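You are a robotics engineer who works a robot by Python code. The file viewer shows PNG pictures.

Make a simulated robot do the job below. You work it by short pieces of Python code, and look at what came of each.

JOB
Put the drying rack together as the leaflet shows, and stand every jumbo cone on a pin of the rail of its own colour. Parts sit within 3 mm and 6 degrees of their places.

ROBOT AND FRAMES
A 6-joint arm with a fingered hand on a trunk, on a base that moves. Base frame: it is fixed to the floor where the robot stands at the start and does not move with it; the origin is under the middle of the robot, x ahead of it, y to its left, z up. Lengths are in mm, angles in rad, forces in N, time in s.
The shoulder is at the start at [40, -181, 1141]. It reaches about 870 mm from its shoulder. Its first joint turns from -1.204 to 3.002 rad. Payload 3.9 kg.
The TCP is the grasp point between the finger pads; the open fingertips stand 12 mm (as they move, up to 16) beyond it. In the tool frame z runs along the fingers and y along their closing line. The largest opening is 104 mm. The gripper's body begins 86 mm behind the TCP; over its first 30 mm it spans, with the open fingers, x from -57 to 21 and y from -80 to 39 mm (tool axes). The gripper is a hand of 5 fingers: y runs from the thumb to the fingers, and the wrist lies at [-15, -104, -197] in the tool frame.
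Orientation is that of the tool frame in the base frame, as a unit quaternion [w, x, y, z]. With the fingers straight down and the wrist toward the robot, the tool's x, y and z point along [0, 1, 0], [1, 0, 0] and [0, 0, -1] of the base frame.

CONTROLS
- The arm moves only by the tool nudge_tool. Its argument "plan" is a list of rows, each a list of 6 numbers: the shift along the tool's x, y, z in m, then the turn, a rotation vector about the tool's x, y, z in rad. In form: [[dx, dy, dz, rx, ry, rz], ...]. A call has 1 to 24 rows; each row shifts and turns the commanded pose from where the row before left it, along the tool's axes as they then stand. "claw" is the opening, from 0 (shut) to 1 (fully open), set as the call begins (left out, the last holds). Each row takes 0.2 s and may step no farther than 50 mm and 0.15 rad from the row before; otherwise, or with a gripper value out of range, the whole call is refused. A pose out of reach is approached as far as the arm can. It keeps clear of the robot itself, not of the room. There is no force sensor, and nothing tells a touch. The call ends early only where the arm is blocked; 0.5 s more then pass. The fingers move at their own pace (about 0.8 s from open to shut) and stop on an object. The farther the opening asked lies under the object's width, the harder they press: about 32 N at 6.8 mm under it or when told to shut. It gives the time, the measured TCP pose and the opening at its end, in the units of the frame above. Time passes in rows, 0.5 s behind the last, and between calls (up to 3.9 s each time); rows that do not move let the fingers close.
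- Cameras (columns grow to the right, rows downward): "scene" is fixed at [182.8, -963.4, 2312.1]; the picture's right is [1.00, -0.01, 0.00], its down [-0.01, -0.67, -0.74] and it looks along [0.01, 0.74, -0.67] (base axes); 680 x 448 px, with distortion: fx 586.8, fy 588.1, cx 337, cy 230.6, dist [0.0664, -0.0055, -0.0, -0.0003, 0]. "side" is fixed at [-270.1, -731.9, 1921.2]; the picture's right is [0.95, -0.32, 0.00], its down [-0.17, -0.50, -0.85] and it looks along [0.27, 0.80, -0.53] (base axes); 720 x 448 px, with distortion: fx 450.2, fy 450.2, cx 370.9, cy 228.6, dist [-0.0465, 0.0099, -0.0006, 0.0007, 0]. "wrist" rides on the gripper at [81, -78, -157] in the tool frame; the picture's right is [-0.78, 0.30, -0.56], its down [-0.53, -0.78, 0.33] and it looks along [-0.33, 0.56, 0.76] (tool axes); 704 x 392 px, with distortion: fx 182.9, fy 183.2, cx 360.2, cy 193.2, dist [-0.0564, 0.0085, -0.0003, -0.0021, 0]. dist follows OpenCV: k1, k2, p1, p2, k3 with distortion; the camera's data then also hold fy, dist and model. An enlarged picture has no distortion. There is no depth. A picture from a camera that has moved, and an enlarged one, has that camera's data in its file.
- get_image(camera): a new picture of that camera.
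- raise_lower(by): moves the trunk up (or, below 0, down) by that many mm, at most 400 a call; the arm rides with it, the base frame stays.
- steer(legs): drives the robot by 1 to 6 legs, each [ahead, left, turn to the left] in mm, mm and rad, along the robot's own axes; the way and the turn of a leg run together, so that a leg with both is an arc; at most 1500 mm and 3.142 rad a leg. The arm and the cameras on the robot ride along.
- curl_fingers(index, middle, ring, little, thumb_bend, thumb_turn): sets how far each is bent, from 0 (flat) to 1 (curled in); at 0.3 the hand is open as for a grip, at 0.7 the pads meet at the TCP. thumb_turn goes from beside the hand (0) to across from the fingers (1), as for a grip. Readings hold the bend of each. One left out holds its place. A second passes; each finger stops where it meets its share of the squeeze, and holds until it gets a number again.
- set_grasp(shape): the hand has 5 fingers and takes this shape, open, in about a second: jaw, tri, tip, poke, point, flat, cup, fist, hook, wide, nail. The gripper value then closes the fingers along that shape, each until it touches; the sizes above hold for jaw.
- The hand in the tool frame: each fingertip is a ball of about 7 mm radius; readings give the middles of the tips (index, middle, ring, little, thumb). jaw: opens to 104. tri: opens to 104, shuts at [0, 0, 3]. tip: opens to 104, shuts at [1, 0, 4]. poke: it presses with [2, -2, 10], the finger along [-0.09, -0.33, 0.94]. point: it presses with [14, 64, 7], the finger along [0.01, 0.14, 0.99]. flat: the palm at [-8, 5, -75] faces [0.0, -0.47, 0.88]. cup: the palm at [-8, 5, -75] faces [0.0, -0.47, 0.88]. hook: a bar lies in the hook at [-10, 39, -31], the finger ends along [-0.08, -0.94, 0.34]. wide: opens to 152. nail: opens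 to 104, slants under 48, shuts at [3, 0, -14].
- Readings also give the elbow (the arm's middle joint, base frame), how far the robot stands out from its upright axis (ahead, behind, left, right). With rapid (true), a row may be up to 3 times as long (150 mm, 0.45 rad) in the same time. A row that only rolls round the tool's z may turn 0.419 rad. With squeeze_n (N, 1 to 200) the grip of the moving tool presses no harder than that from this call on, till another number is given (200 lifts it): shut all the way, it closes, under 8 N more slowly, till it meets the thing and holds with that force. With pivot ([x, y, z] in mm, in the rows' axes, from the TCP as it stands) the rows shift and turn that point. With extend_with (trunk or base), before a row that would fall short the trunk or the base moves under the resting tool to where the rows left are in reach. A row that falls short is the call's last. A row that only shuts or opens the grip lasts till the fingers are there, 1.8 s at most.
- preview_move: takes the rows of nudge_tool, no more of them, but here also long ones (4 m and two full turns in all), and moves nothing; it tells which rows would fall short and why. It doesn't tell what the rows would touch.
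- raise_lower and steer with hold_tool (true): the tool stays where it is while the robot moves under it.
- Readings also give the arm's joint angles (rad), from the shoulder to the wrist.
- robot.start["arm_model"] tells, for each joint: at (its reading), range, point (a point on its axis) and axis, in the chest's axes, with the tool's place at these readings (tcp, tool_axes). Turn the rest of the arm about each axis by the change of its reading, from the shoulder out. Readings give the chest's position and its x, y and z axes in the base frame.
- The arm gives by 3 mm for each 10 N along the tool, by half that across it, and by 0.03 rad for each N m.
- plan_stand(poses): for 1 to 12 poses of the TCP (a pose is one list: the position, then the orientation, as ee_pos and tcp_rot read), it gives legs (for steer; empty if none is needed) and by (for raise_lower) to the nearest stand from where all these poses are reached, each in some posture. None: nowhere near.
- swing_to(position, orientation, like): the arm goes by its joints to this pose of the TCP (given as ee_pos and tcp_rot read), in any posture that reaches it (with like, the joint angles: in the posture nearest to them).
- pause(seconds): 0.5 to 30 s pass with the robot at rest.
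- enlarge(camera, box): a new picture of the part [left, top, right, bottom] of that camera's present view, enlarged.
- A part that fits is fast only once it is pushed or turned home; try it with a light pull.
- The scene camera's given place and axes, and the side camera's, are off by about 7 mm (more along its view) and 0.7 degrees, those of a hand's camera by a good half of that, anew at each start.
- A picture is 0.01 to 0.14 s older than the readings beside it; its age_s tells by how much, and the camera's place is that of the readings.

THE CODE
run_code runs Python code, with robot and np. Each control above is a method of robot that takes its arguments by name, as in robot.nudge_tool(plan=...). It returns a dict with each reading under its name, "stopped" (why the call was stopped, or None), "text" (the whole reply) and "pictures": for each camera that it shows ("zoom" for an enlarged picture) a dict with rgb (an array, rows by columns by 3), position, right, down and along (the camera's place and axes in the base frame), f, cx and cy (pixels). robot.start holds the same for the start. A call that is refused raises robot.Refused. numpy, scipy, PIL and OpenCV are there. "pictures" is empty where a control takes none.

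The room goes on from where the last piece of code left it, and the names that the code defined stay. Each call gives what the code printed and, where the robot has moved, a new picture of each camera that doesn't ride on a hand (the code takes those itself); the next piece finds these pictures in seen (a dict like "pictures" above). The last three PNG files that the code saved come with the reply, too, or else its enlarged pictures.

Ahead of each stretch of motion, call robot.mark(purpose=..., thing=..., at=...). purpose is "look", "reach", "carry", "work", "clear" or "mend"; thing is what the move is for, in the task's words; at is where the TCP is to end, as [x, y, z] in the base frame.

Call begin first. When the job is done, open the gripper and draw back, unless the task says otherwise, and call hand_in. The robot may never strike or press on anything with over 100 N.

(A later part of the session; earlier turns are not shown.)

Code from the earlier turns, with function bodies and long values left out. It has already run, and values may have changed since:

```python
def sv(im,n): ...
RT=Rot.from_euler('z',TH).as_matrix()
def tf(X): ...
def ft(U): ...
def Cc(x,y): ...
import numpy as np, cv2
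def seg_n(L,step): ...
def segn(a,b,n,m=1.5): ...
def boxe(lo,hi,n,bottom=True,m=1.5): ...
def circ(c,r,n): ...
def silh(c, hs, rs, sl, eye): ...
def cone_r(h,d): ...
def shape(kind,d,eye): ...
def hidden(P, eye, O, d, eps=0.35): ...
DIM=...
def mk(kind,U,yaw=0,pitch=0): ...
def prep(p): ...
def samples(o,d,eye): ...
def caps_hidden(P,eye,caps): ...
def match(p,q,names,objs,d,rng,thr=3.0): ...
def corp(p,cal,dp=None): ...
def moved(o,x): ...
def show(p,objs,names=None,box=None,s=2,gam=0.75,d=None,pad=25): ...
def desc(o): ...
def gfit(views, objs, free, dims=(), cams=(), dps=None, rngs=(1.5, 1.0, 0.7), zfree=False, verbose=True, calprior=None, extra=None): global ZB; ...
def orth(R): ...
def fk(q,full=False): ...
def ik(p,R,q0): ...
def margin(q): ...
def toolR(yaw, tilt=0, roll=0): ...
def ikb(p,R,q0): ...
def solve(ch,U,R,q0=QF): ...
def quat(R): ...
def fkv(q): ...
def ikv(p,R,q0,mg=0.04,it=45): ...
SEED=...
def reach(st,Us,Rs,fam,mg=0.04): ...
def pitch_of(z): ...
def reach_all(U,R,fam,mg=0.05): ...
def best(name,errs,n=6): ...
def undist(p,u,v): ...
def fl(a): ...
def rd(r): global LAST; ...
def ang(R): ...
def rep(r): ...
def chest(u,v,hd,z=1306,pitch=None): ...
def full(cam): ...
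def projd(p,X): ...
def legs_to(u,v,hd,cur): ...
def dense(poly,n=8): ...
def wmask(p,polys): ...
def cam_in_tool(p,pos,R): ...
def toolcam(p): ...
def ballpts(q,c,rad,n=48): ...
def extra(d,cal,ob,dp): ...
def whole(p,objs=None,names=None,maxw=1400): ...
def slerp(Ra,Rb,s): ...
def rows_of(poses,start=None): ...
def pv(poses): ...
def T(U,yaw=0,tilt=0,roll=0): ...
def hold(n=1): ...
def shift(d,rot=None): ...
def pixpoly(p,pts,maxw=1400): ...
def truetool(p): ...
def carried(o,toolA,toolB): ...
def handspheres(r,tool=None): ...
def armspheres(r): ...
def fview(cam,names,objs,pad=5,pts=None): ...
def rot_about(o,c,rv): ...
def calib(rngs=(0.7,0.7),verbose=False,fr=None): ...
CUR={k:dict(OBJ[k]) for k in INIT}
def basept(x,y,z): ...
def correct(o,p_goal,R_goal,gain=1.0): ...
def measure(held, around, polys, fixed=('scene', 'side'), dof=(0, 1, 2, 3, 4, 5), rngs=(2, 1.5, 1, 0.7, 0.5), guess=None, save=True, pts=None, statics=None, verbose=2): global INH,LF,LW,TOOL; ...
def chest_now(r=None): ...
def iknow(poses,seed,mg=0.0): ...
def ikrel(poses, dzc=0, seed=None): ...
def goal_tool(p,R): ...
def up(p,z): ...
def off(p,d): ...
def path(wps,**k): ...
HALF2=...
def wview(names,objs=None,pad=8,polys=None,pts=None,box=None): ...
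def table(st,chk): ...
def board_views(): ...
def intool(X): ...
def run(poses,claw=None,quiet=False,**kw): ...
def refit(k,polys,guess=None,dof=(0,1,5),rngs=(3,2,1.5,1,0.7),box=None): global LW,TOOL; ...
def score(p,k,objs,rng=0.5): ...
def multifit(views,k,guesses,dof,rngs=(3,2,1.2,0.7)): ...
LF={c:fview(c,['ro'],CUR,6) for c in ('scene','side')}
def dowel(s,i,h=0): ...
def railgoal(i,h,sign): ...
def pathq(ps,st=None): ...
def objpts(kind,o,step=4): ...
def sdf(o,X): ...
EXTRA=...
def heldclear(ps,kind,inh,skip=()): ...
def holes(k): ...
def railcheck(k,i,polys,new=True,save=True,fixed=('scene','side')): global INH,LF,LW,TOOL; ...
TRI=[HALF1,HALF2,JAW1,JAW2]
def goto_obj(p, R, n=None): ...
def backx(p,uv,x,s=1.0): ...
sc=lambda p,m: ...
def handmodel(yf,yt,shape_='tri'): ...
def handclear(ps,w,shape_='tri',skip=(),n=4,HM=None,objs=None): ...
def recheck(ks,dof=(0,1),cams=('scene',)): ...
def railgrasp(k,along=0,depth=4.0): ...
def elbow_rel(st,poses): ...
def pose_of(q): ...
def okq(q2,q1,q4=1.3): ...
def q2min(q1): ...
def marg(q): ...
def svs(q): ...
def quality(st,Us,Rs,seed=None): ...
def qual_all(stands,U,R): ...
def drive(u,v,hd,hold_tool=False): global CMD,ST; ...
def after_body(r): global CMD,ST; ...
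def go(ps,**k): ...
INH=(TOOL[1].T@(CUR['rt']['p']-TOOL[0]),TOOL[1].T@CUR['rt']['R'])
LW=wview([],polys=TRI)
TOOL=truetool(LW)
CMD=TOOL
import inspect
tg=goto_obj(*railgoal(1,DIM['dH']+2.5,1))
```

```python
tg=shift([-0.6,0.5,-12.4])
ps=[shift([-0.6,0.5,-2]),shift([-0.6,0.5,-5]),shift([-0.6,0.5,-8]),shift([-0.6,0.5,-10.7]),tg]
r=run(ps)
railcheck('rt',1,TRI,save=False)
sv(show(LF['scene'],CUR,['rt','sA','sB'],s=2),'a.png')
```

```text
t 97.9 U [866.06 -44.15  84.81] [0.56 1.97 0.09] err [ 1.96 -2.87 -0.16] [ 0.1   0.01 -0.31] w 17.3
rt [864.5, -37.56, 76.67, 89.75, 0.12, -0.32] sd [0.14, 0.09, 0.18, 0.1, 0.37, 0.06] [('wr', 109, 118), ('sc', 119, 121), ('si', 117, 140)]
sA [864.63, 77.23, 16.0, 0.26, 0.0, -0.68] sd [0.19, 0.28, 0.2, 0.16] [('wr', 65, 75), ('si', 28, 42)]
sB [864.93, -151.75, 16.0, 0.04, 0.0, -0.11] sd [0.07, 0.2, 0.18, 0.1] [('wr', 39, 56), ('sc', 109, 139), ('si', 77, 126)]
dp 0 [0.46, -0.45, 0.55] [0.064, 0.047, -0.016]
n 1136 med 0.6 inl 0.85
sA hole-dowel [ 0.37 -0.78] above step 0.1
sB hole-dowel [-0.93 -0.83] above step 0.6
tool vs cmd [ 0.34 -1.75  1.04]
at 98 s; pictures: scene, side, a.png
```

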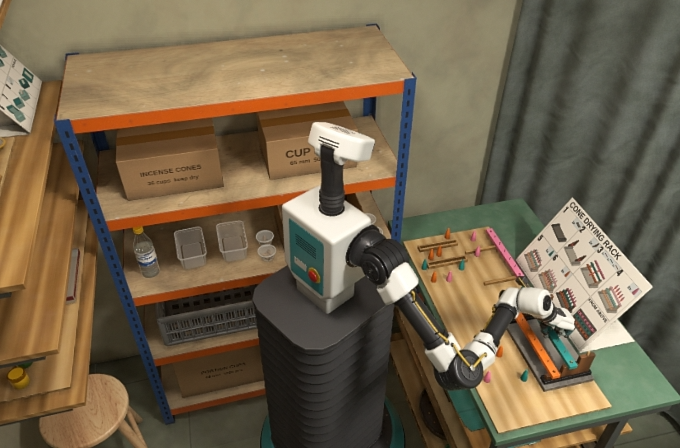

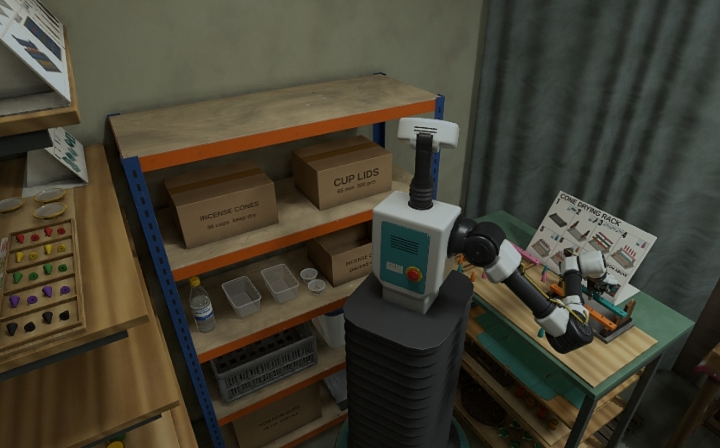

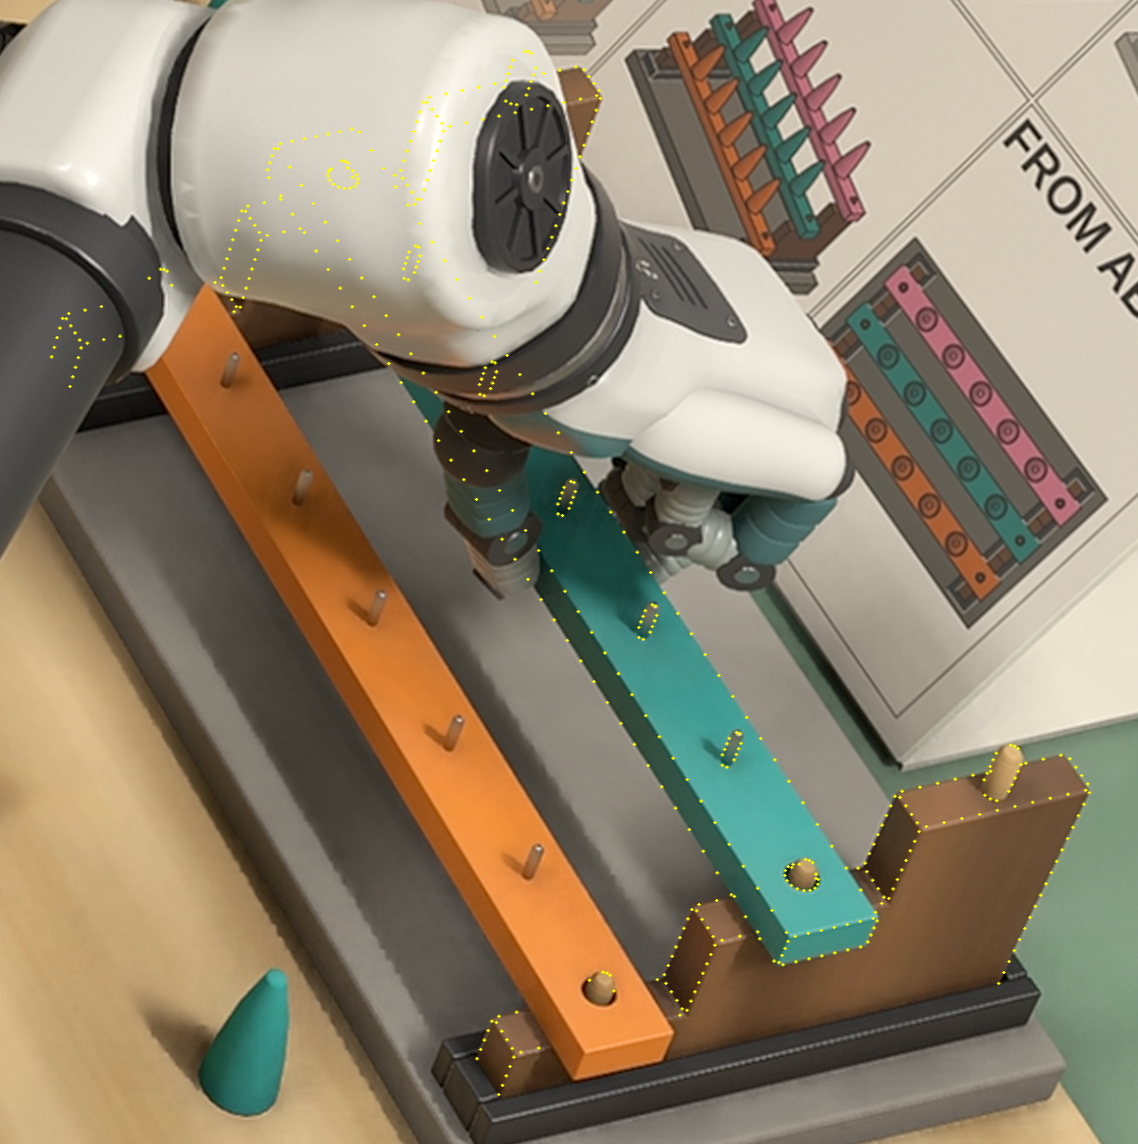

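```python
vs=recheck(['rp'],dof=(0,1,5))
sv(show(vs[0],CUR,['rp'],s=2),'a.png')
print(desc(CUR['rp']))
G=railgrasp('rp',0,4);print(tf(G[0]),ang(G[1]))
p1=up(CMD,60)
pre=up(G,45)
mid=T([850,200,150],ang(G[1])[0]/2)
ps=path([up(CMD,62),off(up(CMD,65),[-10,120,0]),off(up(G,90),[-25,-60,0]),pre])
print(pathq(ps));print(pathq([pre,G]))
print(handclear(ps,36))
print(handclear([pre,up(G,20),G],40))
print(pv(ps+[G]))
print(EXTRA.keys(), list(CUR.keys()))
```

```text
rp moved [0.16 0.14 0.  ] score [0.9]
[929.45, 370.62, 12.16, 89.97, 0.0, 0.0]
[929.45 370.62  23.2 ] [ 1.97  1.   -0.  ]
n=17 err 0 sv 31 margin 0.13 q4 0.67..1.97 maxdq 0.21
n=2 err 0 sv 38 margin 0.14 q4 0.46..0.67 maxdq 0.21
[('rt', (6.3, 0, [8.0, 25.0, 4.0])), ('ro', (18.9, 0, [0.0, -28.0, 11.0])), ('leaf', (27.7, 16, [-8.0, 37.0, -8.0])), ('sA', (28.4, 7, [-8.0, 25.0, 4.0]))]
[('rp', (7.7, 2, [8.0, 27.0, 4.0])), ('board', (8.4, 2, [0.0, -30.0, 11.0])), ('leaf', (15.1, 2, [-8.0, 38.0, -8.0])), ('b2', (31.6, 2, [8.0, 27.0, 4.0]))]
every row is in reach
fingertips at the last pose, as now bent (base frame): [[838.0, 579.0, 826.0], [842.0, 564.0, 826.0], [827.0, 543.0, 894.0], [828.0, 530.0, 900.0], [808.0, 564.0, 827.0]]
dict_keys(['leaf', 'post']) ['P1', 'P2', 'P3', 'P4', 'P5', 'T1', 'T2', 'T3', 'T4', 'T5', 'O1', 'O2', 'O3', 'O4', 'ro', 'rp', 'rt', 'sA', 'sB', 'base', 'board', 'hA', 'hB', 'O5', 'b1', 'b2']
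at 98 s; pictures: scene, side, a.png
```

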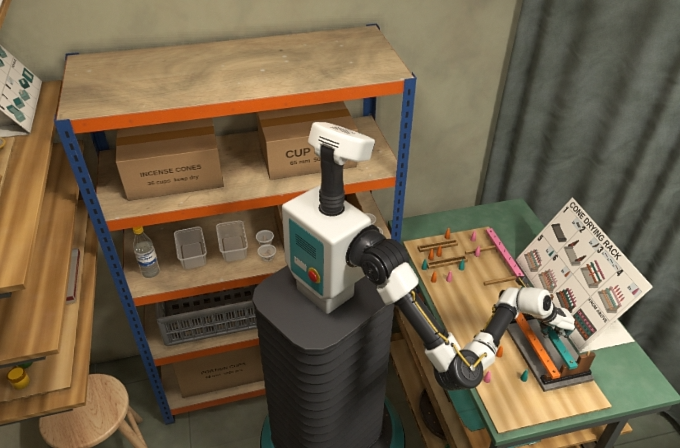

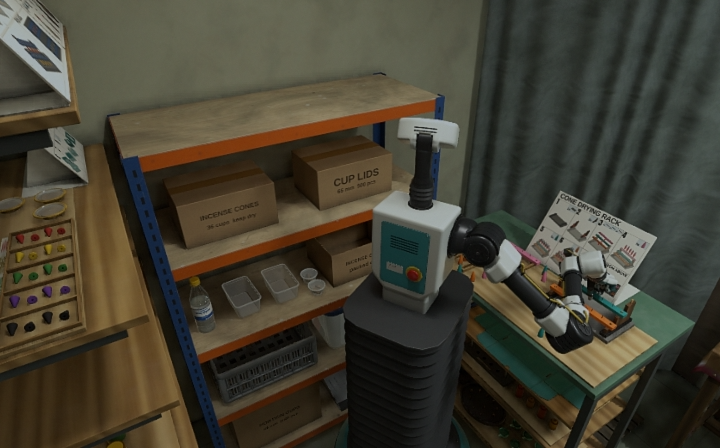

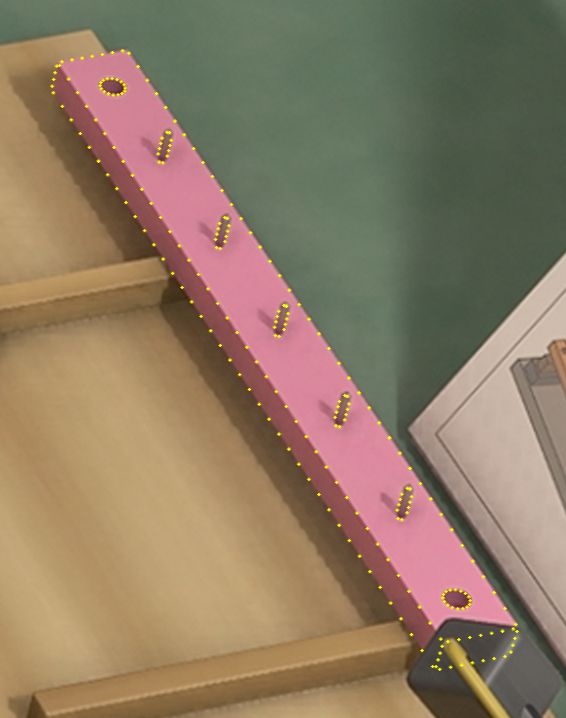

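```python
import time,itertools
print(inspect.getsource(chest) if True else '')
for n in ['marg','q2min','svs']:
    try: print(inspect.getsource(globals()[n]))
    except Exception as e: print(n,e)
print([ (h,round(float(cone_r(np.array([h]),DIM)[0]),2)) for h in range(0,46,5)])
ROWU=[818.8,864.6,910.6];ROWZ=[57.9,88.0,118.0];PV=[-37.5+80-40*j for j in range(5)]
def rackobjs(filled):
    o={k:CUR[k] for k in ('sA','sB','ro','rt','base')};o['rp']=mk('rail',[ROWU[2],-37.5,ROWZ[2]-11.55],90)
    for i,j in filled: o[f'c{i}{j}']=mk('cone',[ROWU[i],PV[j],ROWZ[i]])
    return o
def conemodel(h,op,shape_):
    r=float(cone_r(np.array([h-1.2]),DIM)[0])
    if shape_=='tri': yf=np.sqrt((r+7.2)**2-8.5**2);yt=-(r+8)
    else: yf=r+7.2;yt=-(r+8)
    c=(yf+yt)/2+0.5
    return handmodel(yf-c+op,yt-c-op,shape_),-c
for shape_ in ('tri','tip'):
  for h in (26,32):
    for order in ('LR','RL'):
        out=[]
        for yaw in (-45,-30,-20,-10,0,10,20,30,45,60,75,90):
            HM,cy=conemodel(h,3,shape_);R=toolR(yaw,3,0)
            p=ft([ROWU[1],PV[2],ROWZ[1]+h+3.5])-R[:,1]*cy
            ob=rackobjs([(2,j) for j in range(5)]+[(1,j) for j in ((0,1) if order=='LR' else (3,4))])
            c=handclear([(p+[0,0,z],R) for z in (0,7,15,25,40)],0,HM=HM,objs=ob,skip=('rt',),n=1)[0]
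            out.append(f"{yaw}:{c[1][0]}({c[0]})")
        print(shape_,h,order,' '.join(out))
```

```text
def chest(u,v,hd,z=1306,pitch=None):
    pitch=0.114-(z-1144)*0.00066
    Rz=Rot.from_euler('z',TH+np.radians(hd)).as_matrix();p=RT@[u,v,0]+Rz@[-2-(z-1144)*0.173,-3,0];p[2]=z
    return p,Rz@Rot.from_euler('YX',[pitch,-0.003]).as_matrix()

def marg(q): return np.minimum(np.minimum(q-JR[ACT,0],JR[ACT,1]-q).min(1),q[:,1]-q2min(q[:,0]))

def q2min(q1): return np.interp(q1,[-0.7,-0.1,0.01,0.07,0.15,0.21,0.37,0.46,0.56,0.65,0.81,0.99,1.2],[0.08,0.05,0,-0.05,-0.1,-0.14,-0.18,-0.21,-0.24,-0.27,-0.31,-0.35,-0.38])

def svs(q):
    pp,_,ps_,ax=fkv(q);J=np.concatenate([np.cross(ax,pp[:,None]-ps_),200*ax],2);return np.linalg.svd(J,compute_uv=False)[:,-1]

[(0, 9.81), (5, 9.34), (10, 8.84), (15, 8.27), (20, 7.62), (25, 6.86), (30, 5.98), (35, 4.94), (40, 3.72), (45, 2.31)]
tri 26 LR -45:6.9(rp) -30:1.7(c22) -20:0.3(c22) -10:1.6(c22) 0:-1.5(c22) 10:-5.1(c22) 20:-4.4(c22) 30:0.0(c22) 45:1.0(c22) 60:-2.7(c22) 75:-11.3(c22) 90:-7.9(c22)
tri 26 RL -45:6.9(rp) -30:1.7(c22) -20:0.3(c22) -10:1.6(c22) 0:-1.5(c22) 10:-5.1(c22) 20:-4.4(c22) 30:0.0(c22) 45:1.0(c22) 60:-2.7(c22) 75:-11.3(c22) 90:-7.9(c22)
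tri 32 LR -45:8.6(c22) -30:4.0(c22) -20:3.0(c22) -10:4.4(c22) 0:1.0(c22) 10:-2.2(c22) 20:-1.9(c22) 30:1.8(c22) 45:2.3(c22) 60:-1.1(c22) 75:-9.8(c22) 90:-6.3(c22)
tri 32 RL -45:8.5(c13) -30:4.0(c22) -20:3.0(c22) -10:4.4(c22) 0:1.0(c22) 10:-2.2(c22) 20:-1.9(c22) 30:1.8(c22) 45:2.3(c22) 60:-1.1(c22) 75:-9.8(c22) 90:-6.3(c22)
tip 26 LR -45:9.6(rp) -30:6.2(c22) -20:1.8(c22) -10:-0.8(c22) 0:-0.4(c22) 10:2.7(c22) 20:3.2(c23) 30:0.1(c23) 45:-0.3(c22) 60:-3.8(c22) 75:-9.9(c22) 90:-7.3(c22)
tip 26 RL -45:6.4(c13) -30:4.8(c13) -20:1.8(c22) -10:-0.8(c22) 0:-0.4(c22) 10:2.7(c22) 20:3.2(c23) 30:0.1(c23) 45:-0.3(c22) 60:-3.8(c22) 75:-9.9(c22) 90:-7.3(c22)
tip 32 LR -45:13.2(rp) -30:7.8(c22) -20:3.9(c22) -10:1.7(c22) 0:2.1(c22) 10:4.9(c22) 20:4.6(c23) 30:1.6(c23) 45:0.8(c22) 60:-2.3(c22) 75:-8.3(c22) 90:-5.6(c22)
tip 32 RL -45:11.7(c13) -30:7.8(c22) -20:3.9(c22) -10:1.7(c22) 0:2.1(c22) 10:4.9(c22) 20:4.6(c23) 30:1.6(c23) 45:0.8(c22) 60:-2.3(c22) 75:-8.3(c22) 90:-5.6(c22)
at 98 s; pictures: none, as the robot has not moved
```

```python
for shape_ in ('tri',):
  for h in (26,30):
    for i in (2,1,0):
      for j in (0,2,4):
        out=[]
        for yaw in (0,-20,-30,-40,-45,-50,-55,-60,-70):
            HM,cy=conemodel(h,3,shape_);R=toolR(yaw,3,0)
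            p=ft([ROWU[i],PV[j],ROWZ[i]+h+3.5])-R[:,1]*cy
            ob=rackobjs([(ii,jj) for ii in range(i+1,3) for jj in range(5)]+[(i,jj) for jj in range(j)])
            c=handclear([(p+[0,0,z],R) for z in (0,7,15,25,40)],0,HM=HM,objs=ob,skip=(['ro','rt','rp'][i],),n=1)[0]
            out.append(f"{yaw}:{c[1][0]}({c[0]})")
        print(shape_,h,i,j,' '.join(out))
t0=time.time()
stands=[(u,v,hd,z) for u in (205,235,265) for v in (120,150,180) for hd in (10,15,20,25,30,35,40,45) for z in (1180,1220,1260,1300,1340)]
def bestq(U,yaws,stands=stands):
    Q=np.array([qual_all(stands,U,toolR(y,3,0)) for y in yaws]);return Q
QQ={}
for i in range(3):
    for j in (0,4):
        yaws=(-60,-45,-30,-15,0,15) if i==2 else (-55,-45,-35)
        QQ[f'pl{i}{j}']=(yaws,np.minimum(bestq([ROWU[i],PV[j],ROWZ[i]+30],yaws),bestq([ROWU[i],PV[j],ROWZ[i]+85],yaws)))
print(time.time()-t0)
for k,(y,Q) in QQ.items():
    b=Q.max(0);print(k,(b>20).sum(),b.max().round(),stands[b.argmax()])
```

```text
tri 26 2 0 0:27.9(sA) -20:29.4(sA) -30:27.0(sA) -40:24.1(sA) -45:22.7(sA) -50:21.4(sA) -55:20.1(sA) -60:19.0(sA) -70:17.2(sA)
tri 26 2 2 0:20.4(c21) -20:22.7(c21) -30:19.7(c21) -40:16.0(c21) -45:13.9(c21) -50:11.7(c21) -55:9.4(c21) -60:7.1(c21) -70:2.0(c21)
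tri 26 2 4 0:20.4(c23) -20:22.3(sB) -30:19.7(c23) -40:16.0(c23) -45:13.9(c23) -50:11.7(c23) -55:9.4(c23) -60:7.1(c23) -70:2.0(c23)
tri 26 1 0 0:-1.5(c20) -20:0.3(c20) -30:1.7(c20) -40:5.2(c20) -45:6.9(rp) -50:7.6(rp) -55:8.4(rp) -60:9.4(rp) -70:11.7(rp)
tri 26 1 2 0:-1.5(c22) -20:0.3(c22) -30:1.7(c22) -40:5.2(c22) -45:6.9(rp) -50:7.6(rp) -55:8.4(rp) -60:7.1(c11) -70:2.0(c11)
tri 26 1 4 0:-1.5(c24) -20:0.3(c24) -30:1.7(c24) -40:5.2(c24) -45:6.9(rp) -50:7.6(rp) -55:8.4(rp) -60:7.1(c13) -70:2.0(c13)
tri 26 0 0 0:-1.7(c10) -20:0.1(c10) -30:1.5(c10) -40:5.0(c10) -45:6.9(rt) -50:7.5(rt) -55:8.3(rt) -60:9.3(rt) -70:11.6(rt)
tri 26 0 2 0:-1.7(c12) -20:0.1(c12) -30:1.5(c12) -40:5.0(c12) -45:6.5(rt) -50:7.1(rt) -55:8.0(rt) -60:7.1(c01) -70:2.0(c01)
tri 26 0 4 0:-1.7(c14) -20:0.1(c14) -30:1.5(c14) -40:5.0(c14) -45:6.1(rt) -50:6.8(rt) -55:7.6(rt) -60:7.1(c03) -70:2.0(c03)
tri 30 2 0 0:30.3(sA) -20:31.9(sA) -30:29.1(sA) -40:26.4(sA) -45:25.2(sA) -50:24.0(sA) -55:22.9(sA) -60:21.9(sA) -70:20.4(sA)
tri 30 2 2 0:20.7(c21) -20:23.3(c21) -30:20.3(c21) -40:16.9(c21) -45:14.9(c21) -50:12.8(c21) -55:10.5(c21) -60:8.3(c21) -70:4.2(c21)
tri 30 2 4 0:20.7(c23) -20:23.3(c23) -30:20.3(c23) -40:16.9(c23) -45:14.9(c23) -50:12.8(c23) -55:10.5(c23) -60:8.3(c23) -70:4.2(c23)
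tri 30 1 0 0:0.1(c20) -20:2.1(c20) -30:3.2(c20) -40:6.3(c20) -45:8.1(c20) -50:9.9(c20) -55:10.7(rp) -60:11.5(rp) -70:13.3(rp)
tri 30 1 2 0:0.1(c22) -20:2.1(c22) -30:3.2(c22) -40:6.3(c22) -45:8.1(c22) -50:9.9(c22) -55:10.5(c11) -60:8.3(c11) -70:4.2(c11)
tri 30 1 4 0:0.1(c24) -20:2.1(c24) -30:3.2(c24) -40:6.3(c24) -45:8.1(c24) -50:9.9(c24) -55:10.5(c13) -60:8.3(c13) -70:4.2(c13)
tri 30 0 0 0:-0.1(c10) -20:1.9(c10) -30:3.0(c10) -40:6.1(c10) -45:7.9(c10) -50:9.7(c10) -55:10.6(rt) -60:11.4(rt) -70:13.2(rt)
tri 30 0 2 0:-0.1(c12) -20:1.9(c12) -30:3.0(c12) -40:6.1(c12) -45:7.9(c12) -50:9.6(rt) -55:10.3(rt) -60:8.3(c01) -70:4.2(c01)
tri 30 0 4 0:-0.1(c14) -20:1.9(c14) -30:3.0(c14) -40:6.1(c14) -45:7.9(c14) -50:9.3(rt) -55:9.9(rt) -60:8.3(c03) -70:4.2(c03)
10.785781383514404
pl00 230 113.0 (205, 150, 20, 1220)
pl04 226 112.0 (205, 120, 10, 1180)
pl10 277 114.0 (235, 120, 20, 1220)
pl14 247 111.0 (265, 120, 10, 1220)
pl20 338 113.0 (265, 120, 20, 1220)
pl24 278 110.0 (265, 120, 10, 1180)
at 98 s; pictures: none, as the robot has not moved
```

```python
cones=[f'{c}{i}' for c in 'PTO' for i in range(1,6)]
YP=(-60,-45,-30,-15,0,15,30,45,60)
t0=time.time()
for k in cones:
    U=tf(CUR[k]['p'])
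    QQ[k]=(YP,np.minimum(bestq([U[0],U[1],33],YP),bestq([U[0],U[1],95],YP)))
G=railgrasp('rp',0,4)
QQ['rail']=((2,),np.minimum(bestq(tf(G[0]),(2,)),bestq(tf(G[0])+[0,0,70],(2,))))
QQ['railpl']=((2,),np.minimum(bestq([911,-37,115],(2,)),bestq([911,-37,150],(2,))))
print(time.time()-t0)
for k in cones:
    U=tf(CUR[k]['p']);out=[]
    ob={j:o for j,o in CUR.items() if j not in(k,'rp','board') and not (j in cones and 'PTO'.index(j[0])<'PTO'.index(k[0]))}
    for y in YP:
        HM,cy=conemodel(30,9,'tri');R=toolR(y,3,0);p=ft([U[0],U[1],33.5])
        c=handclear([(p+[0,0,z],R) for z in (0,15,30)],0,HM=HM,objs=ob,n=1)[0];out.append(f"{y}:{c[1][0]:.0f}")
    b=QQ[k][1].max(0);print(k,U[:2].round(),(b>20).sum(),' '.join(out))
S=np.array(stands)
def cover(keys,thr=20):
    B=np.array([QQ[k][1].max(0) for k in keys]);m=B.min(0);o=np.argsort(-m)[:5]
    return [(stands[i],round(m[i])) for i in o]
print('rail',cover(['rail','railpl']))
for c,i in zip('PTO',(2,1,0)):
    print(c,cover([f'{c}{n}' for n in range(1,6)]+[f'pl{i}0',f'pl{i}4']))
print('all',cover(cones+[k for k in QQ if k.startswith('pl')]))
```

```text
65.1411509513855
P1 [860. 481.] 118 -60:33 -45:35 -30:34 -15:37 0:39 15:39 30:42 45:39 60:35
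P2 [840. 401.] 194 -60:7 -45:7 -30:7 -15:8 0:11 15:11 30:11 45:11 60:11
P3 [692. 308.] 53 -60:28 -45:20 -30:12 -15:8 0:9 15:15 30:24 45:29 60:31
P4 [877. 168.] 359 -60:28 -45:22 -30:17 -15:11 0:5 15:1 30:3 45:-3 60:-2
P5 [ 643. -100.] 175 -60:26 -45:34 -30:42 -15:50 0:56 15:51 30:45 45:39 60:33
T1 [628. 384.] 0 -60:-32 -45:-11 -30:-15 -15:-18 0:4 15:9 30:9 45:9 60:9
T2 [756. 350.] 120 -60:6 -45:9 -30:12 -15:17 0:17 15:13 30:10 45:9 60:9
T3 [910. 193.] 342 -60:28 -45:26 -30:25 -15:24 0:21 15:20 30:21 45:24 60:24
T4 [630. -29.] 183 -60:58 -45:52 -30:48 -15:46 0:43 15:41 30:43 45:49 60:42
T5 [ 751. -122.] 214 -60:13 -45:11 -30:10 -15:6 0:7 15:6 30:8 45:10 60:8
O1 [670. 427.] 0 -60:-35 -45:-54 -30:-28 -15:-4 0:-30 15:-10 30:-9 45:-2 60:4
O2 [705. 435.] 10 -60:-0 -45:-21 -30:-29 -15:-6 0:-3 15:-14 30:-2 45:5 60:10
O3 [638. 319.] 2 -60:33 -45:40 -30:35 -15:47 0:44 15:39 30:35 45:33 60:31
O4 [719. -26.] 270 -60:44 -45:41 -30:39 -15:38 0:35 15:34 30:35 45:38 60:35
O5 [771. 517.] 49 -60:9 -45:10 -30:12 -15:14 0:18 15:19 30:14 45:10 60:8
rail [((235, 180, 25, 1220), 53), ((235, 180, 25, 1180), 50), ((235, 120, 30, 1180), 49), ((235, 150, 30, 1220), 48), ((265, 150, 30, 1260), 47)]
P [((235, 180, 40, 1340), -5), ((235, 150, 45, 1340), -20), ((235, 120, 45, 1300), -21), ((205, 180, 30, 1260), -24), ((235, 120, 30, 1220), -25)]
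T [((205, 150, 45, 1340), -32), ((205, 120, 40, 1260), -33), ((205, 150, 35, 1300), -35), ((235, 180, 40, 1340), -39), ((205, 150, 40, 1300), -39)]
O [((205, 150, 40, 1340), -36), ((205, 150, 40, 1300), -38), ((205, 120, 45, 1300), -46), ((205, 120, 40, 1340), -46), ((205, 180, 35, 1340), -46)]
all [((205, 150, 40, 1300), -39), ((235, 180, 40, 1340), -47), ((235, 180, 35, 1220), -50), ((235, 180, 45, 1300), -50), ((235, 180, 45, 1260), -50)]
at 98 s; pictures: none, as the robot has not moved
```

```python
import os; print(os.cpu_count())
HD=np.arange(5,76,5);YP=(-60,-45,-30,-15,0,15,30,45,60,75,90)
def qmany(sts,Us,Rs):
    ch=[chest(*s) for s in sts];W=np.array([ft(U) for U in Us]);Rs=np.array(Rs)
    p=np.concatenate([(W-c[0])@c[1] for c in ch]);RR=np.concatenate([c[1].T@Rs for c in ch])
    q,e,_=ikv(p,RR,SEED['F'],0.0,it=35);return np.where(e>1,-np.minimum(e,50),np.minimum(svs(q),marg(q)*700)).reshape(len(sts),len(Us))
CL={}
for k in cones:
    U=tf(CUR[k]['p']);out=[]
    ob={j:o for j,o in CUR.items() if j not in(k,'rp','board') and not (j in cones and 'PTO'.index(j[0])<'PTO'.index(k[0]))}
    for y in YP:
        HM,cy=conemodel(30,9,'tri');R=toolR(y,3,0);p=ft([U[0],U[1],33.5])
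        out.append(handclear([(p+[0,0,z],R) for z in (0,15,30)],0,HM=HM,objs=ob,n=1)[0])
    CL[k]=np.array([o[1][0] for o in out])
    if k in('T1','O1','O2'): print(k,[(y,o[0],o[1][0],o[1][2]) for y,o in zip(YP,out)])
def evalpos(u,v,z,keys):
    sts=[(u,v,h,z) for h in HD];out={}
    for k in keys:
        if k.startswith('pl'):
            i,j=int(k[2]),int(k[3]);ys=(-50,-30,-10) if i==2 else (-50,)
            Us=[[ROWU[i],PV[j],ROWZ[i]+zz] for y in ys for zz in (30,80)];Rs=[toolR(y,3,0) for y in ys for zz in (0,1)]
        else:
            U=tf(CUR[k]['p']);ys=[y for y,c in zip(YP,CL[k]) if c>3.5]
            Us=[[U[0],U[1],zz] for y in ys for zz in (33,80)];Rs=[toolR(y,3,0) for y in ys for zz in (0,1)]
        Q=qmany(sts,Us,Rs).reshape(len(HD),-1,2).min(2);out[k]=(Q.max(1),np.array(ys)[Q.argmax(1)])
    return out
keys=cones+['pl20','pl24','pl10','pl14','pl00','pl04']
def showpos(u,v,z,keys=keys):
    o=evalpos(u,v,z,keys);print((u,v,z),' '.join(f"{k}:"+(f"{HD[o[k][0]>20].min()}-{HD[o[k][0]>20].max()}" if (o[k][0]>20).any() else 'X') for k in keys));return o
t0=time.time();EV={}
for u,v in ((239,179),(200,179),(239,130),(200,130),(160,170)):
    for z in (1200,1260,1330): EV[u,v,z]=showpos(u,v,z)
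print(time.time()-t0)
```

```text
2
T1 [(-60, 'post', -32.4, [-15.0, -104.0, -197.0]), (-45, 'post', -11.1, [-15.0, -104.0, -197.0]), (-30, 'post', -14.9, [88.0, -89.0, -172.0]), (-15, 'post', -18.3, [88.0, -89.0, -172.0]), (0, 'post', 4.5, [88.0, -89.0, -172.0]), (15, 'hB', 8.7, [8.0, 22.0, 10.0]), (30, 'hB', 8.7, [-8.0, 22.0, 10.0]), (45, 'hB', 8.7, [-8.0, 22.0, 10.0]), (60, 'hB', 8.7, [-8.0, 22.0, 10.0]), (75, 'hB', 9.2, [-8.0, 22.0, 10.0]), (90, 'hB', 11.0, [-8.0, 22.0, 10.0])]
O1 [(-60, 'post', -35.1, [-15.0, -104.0, -197.0]), (-45, 'post', -53.8, [-15.0, -104.0, -197.0]), (-30, 'post', -27.8, [-15.0, -104.0, -197.0]), (-15, 'post', -3.8, [88.0, -89.0, -172.0]), (0, 'post', -29.9, [88.0, -89.0, -172.0]), (15, 'post', -10.3, [88.0, -89.0, -172.0]), (30, 'O2', -9.0, [-8.0, 33.0, -8.0]), (45, 'O2', -2.0, [-8.0, 29.0, -4.0]), (60, 'O2', 4.5, [-8.0, 25.0, 0.0]), (75, 'hB', 6.2, [0.0, -24.0, 11.0]), (90, 'hB', 5.9, [0.0, -24.0, 11.0])]
O2 [(-60, 'post', -0.1, [-15.0, -104.0, -197.0]), (-45, 'post', -21.4, [-15.0, -104.0, -197.0]), (-30, 'post', -28.8, [-15.0, -104.0, -197.0]), (-15, 'post', -6.2, [-15.0, -104.0, -197.0]), (0, 'O1', -3.3, [0.0, -31.0, -13.0]), (15, 'post', -13.8, [88.0, -89.0, -172.0]), (30, 'O1', -2.3, [0.0, -31.0, -13.0]), (45, 'O1', 5.2, [0.0, -28.0, -8.0]), (60, 'hA', 10.2, [8.0, 22.0, 10.0]), (75, 'hA', 10.1, [8.0, 22.0, 10.0]), (90, 'hA', 10.8, [-8.0, 22.0, 10.0])]
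(239, 179, 1200) P1:25-75 P2:15-75 P3:30-65 P4:5-50 P5:5-15 T1:50-55 T2:25-70 T3:5-55 T4:5-10 T5:5-20 O1:45-70 O2:40-70 O3:40-45 O4:5-25 O5:35-75 pl20:5-40 pl24:5-30 pl10:10-20 pl14:5-25 pl00:15-20 pl04:5-25
(239, 179, 1260) P1:30-75 P2:20-75 P3:30-75 P4:5-65 P5:5-25 T1:50-75 T2:25-75 T3:5-65 T4:5-35 T5:5-25 O1:45-75 O2:40-75 O3:40-75 O4:5-35 O5:30-75 pl20:5-40 pl24:5-30 pl10:10-30 pl14:5-30 pl00:15-30 pl04:5-25
(239, 179, 1330) P1:40-75 P2:25-75 P3:30-75 P4:15-70 P5:5-35 T1:55-75 T2:25-75 T3:10-75 T4:5-50 T5:5-35 O1:45-75 O2:40-75 O3:45-75 O4:5-45 O5:35-75 pl20:5-50 pl24:5-35 pl10:10-50 pl14:5-35 pl00:15-50 pl04:5-35
(200, 179, 1200) P1:25-75 P2:15-75 P3:25-65 P4:10-55 P5:5-15 T1:40-75 T2:20-65 T3:5-60 T4:5-20 T5:5-25 O1:40-65 O2:35-70 O3:35-50 O4:5-25 O5:25-75 pl20:5-40 pl24:5-35 pl10:5-30 pl14:5-30 pl00:10-25 pl04:5-25
(200, 179, 1260) P1:35-75 P2:20-75 P3:25-75 P4:10-65 P5:5-25 T1:40-75 T2:20-75 T3:5-70 T4:5-35 T5:5-30 O1:40-70 O2:35-75 O3:30-75 O4:5-40 O5:30-75 pl20:5-45 pl24:5-35 pl10:5-45 pl14:5-35 pl00:10-45 pl04:5-30
(200, 179, 1330) P1:50-75 P2:30-75 P3:25-75 P4:10-70 P5:5-35 T1:40-75 T2:20-75 T3:20-75 T4:5-45 T5:5-40 O1:40-75 O2:30-75 O3:30-75 O4:5-45 O5:40-75 pl20:5-50 pl24:5-40 pl10:5-50 pl14:5-35 pl00:10-50 pl04:5-35
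(239, 130, 1200) P1:30-75 P2:20-75 P3:35-70 P4:5-60 P5:5-20 T1:50-65 T2:30-70 T3:5-60 T4:5-10 T5:5-25 O1:50-75 O2:45-75 O3:45-55 O4:5-30 O5:35-75 pl20:5-40 pl24:5-30 pl10:15-25 pl14:5-20 pl00:20-25 pl04:5-20
(239, 130, 1260) P1:35-75 P2:25-75 P3:35-75 P4:10-70 P5:5-30 T1:55-75 T2:30-75 T3:5-70 T4:5-40 T5:5-30 O1:50-75 O2:45-75 O3:45-75 O4:5-40 O5:35-75 pl20:5-45 pl24:5-35 pl10:15-35 pl14:5-35 pl00:20-35 pl04:5-30
(239, 130, 1330) P1:50-75 P2:30-75 P3:35-75 P4:20-75 P5:5-45 T1:55-75 T2:25-75 T3:15-75 T4:5-60 T5:5-40 O1:50-75 O2:40-75 O3:50-75 O4:5-55 O5:40-75 pl20:5-55 pl24:5-40 pl10:15-55 pl14:5-40 pl00:20-55 pl04:5-35
(200, 130, 1200) P1:35-75 P2:25-75 P3:30-65 P4:10-60 P5:5-20 T1:45-75 T2:25-75 T3:5-65 T4:5-15 T5:5-25 O1:40-70 O2:35-75 O3:40-70 O4:5-30 O5:35-75 pl20:5-45 pl24:5-35 pl10:10-30 pl14:5-35 pl00:15-25 pl04:5-30
(200, 130, 1260) P1:45-75 P2:25-75 P3:30-75 P4:15-70 P5:5-30 T1:45-75 T2:20-75 T3:10-75 T4:5-40 T5:5-35 O1:40-75 O2:35-75 O3:40-75 O4:5-40 O5:35-75 pl20:5-45 pl24:5-40 pl10:10-40 pl14:5-35 pl00:15-35 pl04:5-35
(200, 130, 1330) P1:60-75 P2:40-75 P3:30-75 P4:15-75 P5:5-45 T1:45-75 T2:25-75 T3:25-75 T4:5-55 T5:5-45 O1:40-75 O2:35-75 O3:35-75 O4:5-55 O5:50-75 pl20:5-55 pl24:5-45 pl10:5-55 pl14:5-40 pl00:15-55 pl04:5-40
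(160, 170, 1200) P1:35-75 P2:20-75 P3:20-65 P4:5-65 P5:5-20 T1:35-75 T2:15-70 T3:10-65 T4:5-25 T5:5-30 O1:35-65 O2:30-70 O3:30-65 O4:5-35 O5:30-75 pl20:5-50 pl24:5-40 pl10:5-35 pl14:5-35 pl00:5-30 pl04:5-30
(160, 170, 1260) P1:45-75 P2:25-75 P3:20-70 P4:10-65 P5:5-30 T1:35-75 T2:15-75 T3:20-70 T4:5-35 T5:5-35 O1:30-70 O2:25-75 O3:30-75 O4:5-40 O5:35-75 pl20:5-50 pl24:5-40 pl10:5-50 pl14:5-35 pl00:5-45 pl04:5-35
(160, 170, 1330) P1:60-75 P2:40-75 P3:15-75 P4:25-75 P5:5-40 T1:35-75 T2:20-75 T3:35-75 T4:5-45 T5:5-45 O1:30-75 O2:30-75 O3:25-75 O4:5-50 O5:45-75 pl20:10-55 pl24:10-45 pl10:15-55 pl14:10-40 pl00:5-55 pl04:5-40
43.83328890800476
at 98 s; pictures: none, as the robot has not moved
```

```python
def opts(k):
    if k=='rail': U=tf(railgrasp('rp',0,4)[0]);return [2],[U,U+[0,0,80]]
    if k=='railpl': return [2],[[911,-37,115],[911,-37,150]]
    if k.startswith('pl'):
        i,j=int(k[2]),int(k[3]);return ((-55,-40,-25,-10,5) if i==2 else (-55,-47)),[[ROWU[i],PV[j],ROWZ[i]+zz] for zz in (30,85)]
    U=tf(CUR[k]['p']);return [y for y,c in zip(YP,CL[k]) if c>3.5],[[U[0],U[1],zz] for zz in (33,80)]
def evalst(sts,keys):
    Us=[];Rs=[];ix=[]
    for k in keys:
        ys,UU=opts(k);ix.append((len(Us),ys))
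        for y in ys:
            for U in UU: Us.append(U);Rs.append(toolR(y,3,0))
    Q=qmany(sts,Us,Rs);B=[];Y=[]
    for a,ys in ix:
        q=Q[:,a:a+2*len(ys)].reshape(len(sts),-1,2).min(2);B.append(q.max(1));Y.append(np.array(ys)[q.argmax(1)])
    return np.array(B).T,np.array(Y).T
rng=np.random.default_rng(0)
def cem(keys,m,s,it=5,n=40,lo=(100,60,0,1150),hi=(268,183,80,1345)):
    m=np.array(m,float);s=np.array(s,float);best=None
    for t in range(it):
        X=np.clip(m+s*rng.standard_normal((n,4)),lo,hi);X[0]=m;B,Y=evalst([tuple(x) for x in X],keys);f=B.min(1)+0.02*B.mean(1);o=np.argsort(-f)
        if best is None or f[o[0]]>best[0]: best=(f[o[0]],X[o[0]],B[o[0]],Y[o[0]])
        m=X[o[:6]].mean(0);s=0.5*s+0.5*X[o[:6]].std(0)
    print(best[1].round(),' '.join(f"{k}:{b:.0f}@{y}" for k,b,y in zip(keys,best[2],best[3])));return best
t0=time.time()
bA=cem(['rail','railpl','P1','P2','P3','P4','P5','pl20','pl24'],(220,175,27,1240),(25,20,4,30))
bB=cem([k for k in cones if k[0]!='P']+['pl10','pl14','pl00','pl04'],(165,165,35,1275),(25,20,4,30))
print(time.time()-t0)
```

```text
[ 247.  178.   28. 1276.] rail:34@2 railpl:63@2 P1:29@60 P2:77@75 P3:28@90 P4:100@-30 P5:27@-60 pl20:102@-55 pl24:68@-55
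[ 160.  182.   35. 1289.] T1:64@90 T2:100@60 T3:80@15 T4:42@-60 T5:41@-60 O1:97@90 O2:94@75 O3:88@90 O4:67@-60 O5:40@45 pl10:89@-47 pl14:56@-55 pl00:91@-55 pl04:44@-55
24.058378219604492
at 98 s; pictures: none, as the robot has not moved
```

```python
kk=['rail','railpl','P1','P2','P3','P4','P5','pl20','pl22','pl24']
sts=[(239.3,178.7,h,z) for h in (28.6,32,35) for z in (1200,1215,1230,1245,1259)]+[(260,180,h,z) for h in (28.6,33) for z in (1230,1259)]+[(160,182,35,1289),(160,182,33,1289),(150,182,33,1289)]
B,Y=evalst(sts,kk)
for s,b,y in zip(sts,B,Y): print(s,' '.join(f"{k}:{bb:.0f}@{yy}" for k,bb,yy in zip(kk,b,y)))
bB=cem([k for k in cones if k[0]!='P']+['pl10','pl14','pl00','pl04','P3','P5','pl24'],(160,180,33,1289),(20,10,3,20))
```

```text
(239.3, 178.7, 28.6, 1200) rail:74@2 railpl:34@2 P1:56@60 P2:98@75 P3:27@90 P4:109@-45 P5:-37@-60 pl20:75@-25 pl22:53@-25 pl24:39@-40
(239.3, 178.7, 28.6, 1215) rail:68@2 railpl:40@2 P1:58@60 P2:95@75 P3:56@90 P4:108@-30 P5:-31@-60 pl20:81@-25 pl22:66@-40 pl24:50@-55
(239.3, 178.7, 28.6, 1230) rail:62@2 railpl:46@2 P1:60@60 P2:91@75 P3:55@90 P4:106@-30 P5:-31@-60 pl20:86@-40 pl22:71@-40 pl24:59@-55
(239.3, 178.7, 28.6, 1245) rail:54@2 railpl:51@2 P1:52@60 P2:86@75 P3:53@90 P4:105@-30 P5:-12@-60 pl20:95@-40 pl22:73@-40 pl24:62@-55
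(239.3, 178.7, 28.6, 1259) rail:44@2 railpl:57@2 P1:41@60 P2:81@75 P3:53@90 P4:103@-30 P5:6@-60 pl20:97@-40 pl22:81@-55 pl24:64@-55
(239.3, 178.7, 32, 1200) rail:82@2 railpl:-40@2 P1:84@60 P2:108@60 P3:57@90 P4:110@-45 P5:-50@-60 pl20:53@-25 pl22:32@-25 pl24:28@-55
(239.3, 178.7, 32, 1215) rail:77@2 railpl:-25@2 P1:79@60 P2:108@60 P3:66@90 P4:109@-45 P5:-50@-60 pl20:68@-25 pl22:52@-40 pl24:38@-55
(239.3, 178.7, 32, 1230) rail:71@2 railpl:-7@2 P1:73@60 P2:107@60 P3:70@90 P4:107@-30 P5:-46@-45 pl20:70@-25 pl22:56@-40 pl24:41@-55
(239.3, 178.7, 32, 1245) rail:64@2 railpl:18@2 P1:65@60 P2:105@60 P3:73@90 P4:106@-30 P5:-35@-60 pl20:79@-40 pl22:58@-40 pl24:45@-55
(239.3, 178.7, 32, 1259) rail:56@2 railpl:31@2 P1:57@60 P2:102@60 P3:77@90 P4:105@-30 P5:-24@-60 pl20:87@-40 pl22:61@-40 pl24:48@-55
(239.3, 178.7, 35, 1200) rail:87@2 railpl:-50@2 P1:91@60 P2:107@60 P3:61@90 P4:110@-45 P5:-50@-60 pl20:44@-25 pl22:32@-40 pl24:-3@-55
(239.3, 178.7, 35, 1215) rail:83@2 railpl:-50@2 P1:87@60 P2:107@60 P3:64@90 P4:109@-45 P5:-50@-60 pl20:55@-25 pl22:35@-40 pl24:0@-55
(239.3, 178.7, 35, 1230) rail:78@2 railpl:-50@2 P1:81@60 P2:107@60 P3:67@90 P4:108@-45 P5:-50@-60 pl20:58@-25 pl22:38@-40 pl24:14@-55
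(239.3, 178.7, 35, 1245) rail:72@2 railpl:-47@2 P1:78@45 P2:105@60 P3:71@90 P4:106@-30 P5:-50@-60 pl20:61@-25 pl22:42@-40 pl24:21@-55
(239.3, 178.7, 35, 1259) rail:65@2 railpl:-44@2 P1:77@45 P2:103@60 P3:74@90 P4:105@-30 P5:-42@-45 pl20:76@-40 pl22:46@-40 pl24:27@-55
(260, 180, 28.6, 1230) rail:52@2 railpl:29@2 P1:59@75 P2:100@75 P3:15@90 P4:109@-45 P5:-25@-60 pl20:76@-25 pl22:55@-40 pl24:40@-55
(260, 180, 28.6, 1259) rail:55@2 railpl:45@2 P1:39@75 P2:93@75 P3:16@90 P4:104@-30 P5:0@-60 pl20:93@-40 pl22:68@-40 pl24:56@-55
(260, 180, 33, 1230) rail:83@2 railpl:-50@2 P1:72@75 P2:105@75 P3:63@90 P4:110@-45 P5:-50@-60 pl20:59@-25 pl22:40@-40 pl24:15@-55
(260, 180, 33, 1259) rail:72@2 railpl:-50@2 P1:75@60 P2:99@75 P3:71@90 P4:107@-45 P5:-33@-60 pl20:65@-25 pl22:47@-40 pl24:28@-55
(160, 182, 35, 1289) rail:-50@2 railpl:66@2 P1:-50@-60 P2:63@30 P3:99@90 P4:94@0 P5:-7@-60 pl20:85@-25 pl22:73@-40 pl24:61@-55
(160, 182, 33, 1289) rail:-50@2 railpl:71@2 P1:-50@-60 P2:56@30 P3:101@90 P4:92@0 P5:21@-60 pl20:88@-25 pl22:77@-40 pl24:64@-40
(150, 182, 33, 1289) rail:-50@2 railpl:71@2 P1:-50@-60 P2:43@30 P3:102@90 P4:90@0 P5:26@-60 pl20:86@-25 pl22:75@-40 pl24:64@-40
[ 151.  183.   31. 1268.] T1:24@90 T2:103@60 T3:72@15 T4:48@-45 T5:57@-60 O1:62@90 O2:80@90 O3:90@90 O4:78@-60 O5:21@45 pl10:92@-47 pl14:69@-55 pl00:98@-55 pl04:63@-55 P3:102@90 P5:22@-60 pl24:66@-40
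at 98 s; pictures: none, as the robot has not moved
```

```python
robot.mark(purpose='clear',thing='teal rail',at=fl(up(CMD,62)[0]))
r=run(hold(2),claw=0.34)
refit('rt',TRI,dof=(0,1,2,3,5))
CMD=TOOL
G=railgrasp('rp',0,4);pre=up(G,64)
ps=path([up(CMD,62),off(up(CMD,66),[-10,120,0]),off(up(G,100),[-25,-60,0]),pre])
print(pathq(ps),handclear(ps,36))
robot.mark(purpose='reach',thing='pink rail',at=fl(G[0]))
r=go(ps,claw=0.385)
r=after_body(robot.raise_lower(by=-24))
refit('rp',HALF2 if False else TRI)
sv(whole(LW,CUR,maxw=1100),'a.png')
```

```text
t 99.4 U [864.24 -44.96  84.61] [0.55 1.9  0.18] err [ 0.13 -3.67 -0.36] [ 0.19  0.08 -0.31] w 34.5
rt [864.39, -37.51, 76.34, 89.74, 0.04, -0.32] sd [0.27, 0.09, 0.57, 0.35, 0.17] [('wr', 104, 116)]
n 112 med 0.42 inl 0.93
tool [864.12 -42.97  84.49] [0.66 1.93 0.02] vs cmd [ 0.02 -1.68 -0.47]
n=17 err 0 sv 30 margin 0.13 q4 0.73..1.97 maxdq 0.21 [('rt', (6.3, 0, [8.0, 25.0, 4.0])), ('ro', (18.6, 0, [0.0, -28.0, 11.0])), ('sA', (27.2, 7, [-8.0, 26.0, 10.0])), ('leaf', (35.7, 16, [-8.0, 37.0, -8.0]))]
t 103.4 U [931.56 367.57  88.31] [ 1.95  0.8  -0.11] err [ 2.11 -3.05  1.11] [-0.11  0.19 -0.02] w 37.5
t 104.4 stand [ 239.3  178.7   28.6 1235.5] U [930.2  371.81  62.25] [ 2.    0.8  -0.05] q [0.925, -0.188, 0.0, 0.749, -0.522, -1.108, 0.688] None []
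rp [929.43, 370.62, 12.16, 90.01, 0.0, 0.0] sd [0.05, 0.09, 0.03] [('wr', 146, 170)]
n 166 med 0.57 inl 0.88
tool [930.54 371.44  63.92] [2.01 0.78 0.02] vs cmd [ 0.34 -0.37  1.66]
at 104 s; pictures: scene, side, a.png
```

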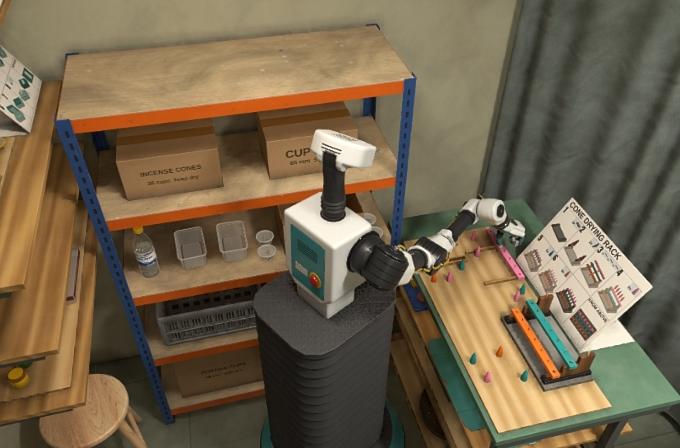

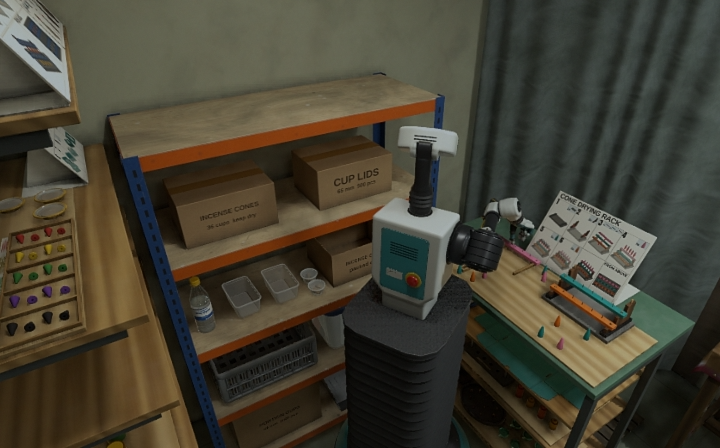

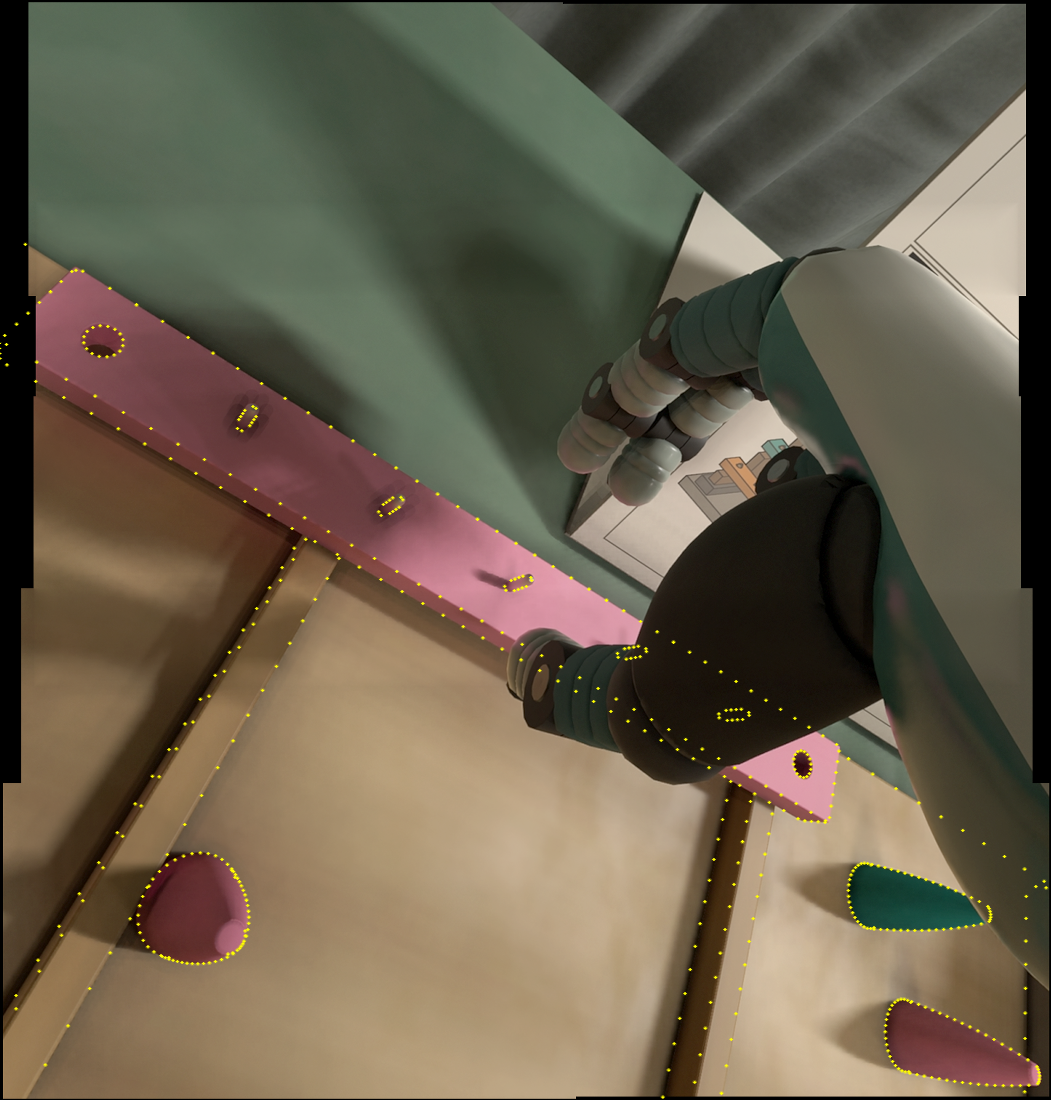

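```python
CMD=TOOL
G=railgrasp('rp',0,4.5)
G=off(G,[0.8,0,0])
ps=path([G],vmax=14)
print(pathq(ps),handclear(ps,38))
r=go(ps)
refit('rp',TRI)
print('tool-G',RT.T@(TOOL[0]-G[0]))
if np.linalg.norm(TOOL[0]-G[0])<2.8:
    r=run(hold(1),claw=0,squeeze_n=20)
    print(r['text'][:900])
    INH=(TOOL[1].T@(CUR['rp']['p']-TOOL[0]),TOOL[1].T@CUR['rp']['R'])
    measure('rp',[],TRI,fixed=(),save=True,rngs=(3,2,1.2,0.7))
```

```text
n=4 err 0 sv 54 margin 0.14 q4 0.63..0.73 maxdq 0.04 [('rp', (6.3, 3, [0.0, -27.0, 3.0])), ('board', (7.9, 3, [0.0, -29.0, 11.0])), ('leaf', (15.1, 3, [-8.0, 37.0, -8.0])), ('b2', (31.4, 3, [8.0, 26.0, 4.0]))]
t 105.9 U [929.93 368.97  20.91] [ 1.95  1.22 -0.08] err [-0.29 -1.65 -1.79] [-0.07 -0.22 -0.05] w 37.5
rp [929.4, 370.74, 12.16, 90.01, 0.0, 0.0] sd [0.07, 0.09, 0.05] [('wr', 111, 126)]
n 124 med 0.64 inl 0.9
tool [929.98 370.55  22.57] [ 1.97  1.19 -0.12] vs cmd [-0.25 -0.07 -0.13]
tool-G [-0.25 -0.07 -0.13]
t 107.5 U [930.3  368.78  20.91] [1.95 1.15 0.01] err [ 0.08 -1.84 -1.79] [ 0.02 -0.15 -0.05] w 17.0
time: 107.5
ee_pos: [823.5, 568.6, 828.2]
tcp_rot: [0.006, 0.609, 0.793, 0.008]
grip_width: 17.0
shape: tri
bend: [0.62, 0.63, 0.99, 0.99, 0.63, 1.0]
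fingertips: [[8.7, 16.4, 4.4], [-9.8, 15.7, 4.1], [-24.6, -6.1, -61.2], [-36.7, -7.5, -66.5], [0.1, -16.7, 3.1]]
joint angles: [0.92, -0.18, 0.0, 0.614, -0.559, -0.981, 0.764]
elbow: [487.3, 329.9, 1050.5]
joints allow a turn about the tool's z of: [0.349, -1.047]
trunk travel left (down, up): [-339.0, 118.0]
robot x, y, heading: [193.0, 228.0, 0.726]
stands out: [751.0, 315.0, 295.0, 284.0]
chest position: [177.1, 214.9, 1235.5]
chest axes: [[0.7461, 0.6646, -0.0407], [-0.6651, 0.7467, 0.0015], [0.0314, 0.026, 0.9992]]
dp 0 [1.05, 0.06, -0.79] [0.015, -0.144, -0.03]
n 183 med 0.69 inl 0.81
rp [931.31, 370.43, 13.01, 89.55, 0.11, 0.41] sd [0.3, 0.09, 0.59, 0.38, 0.57, 0.18] [('wr', 112, 122)]
n 121 med 0.34 inl 0.93
tool [930.42 370.63  22.36] [ 1.99  1.15 -0.09] vs cmd [ 0.2   0.01 -0.34] inhand [-0.21  0.69  9.37]
at 107 s; pictures: scene, side, a.png
```

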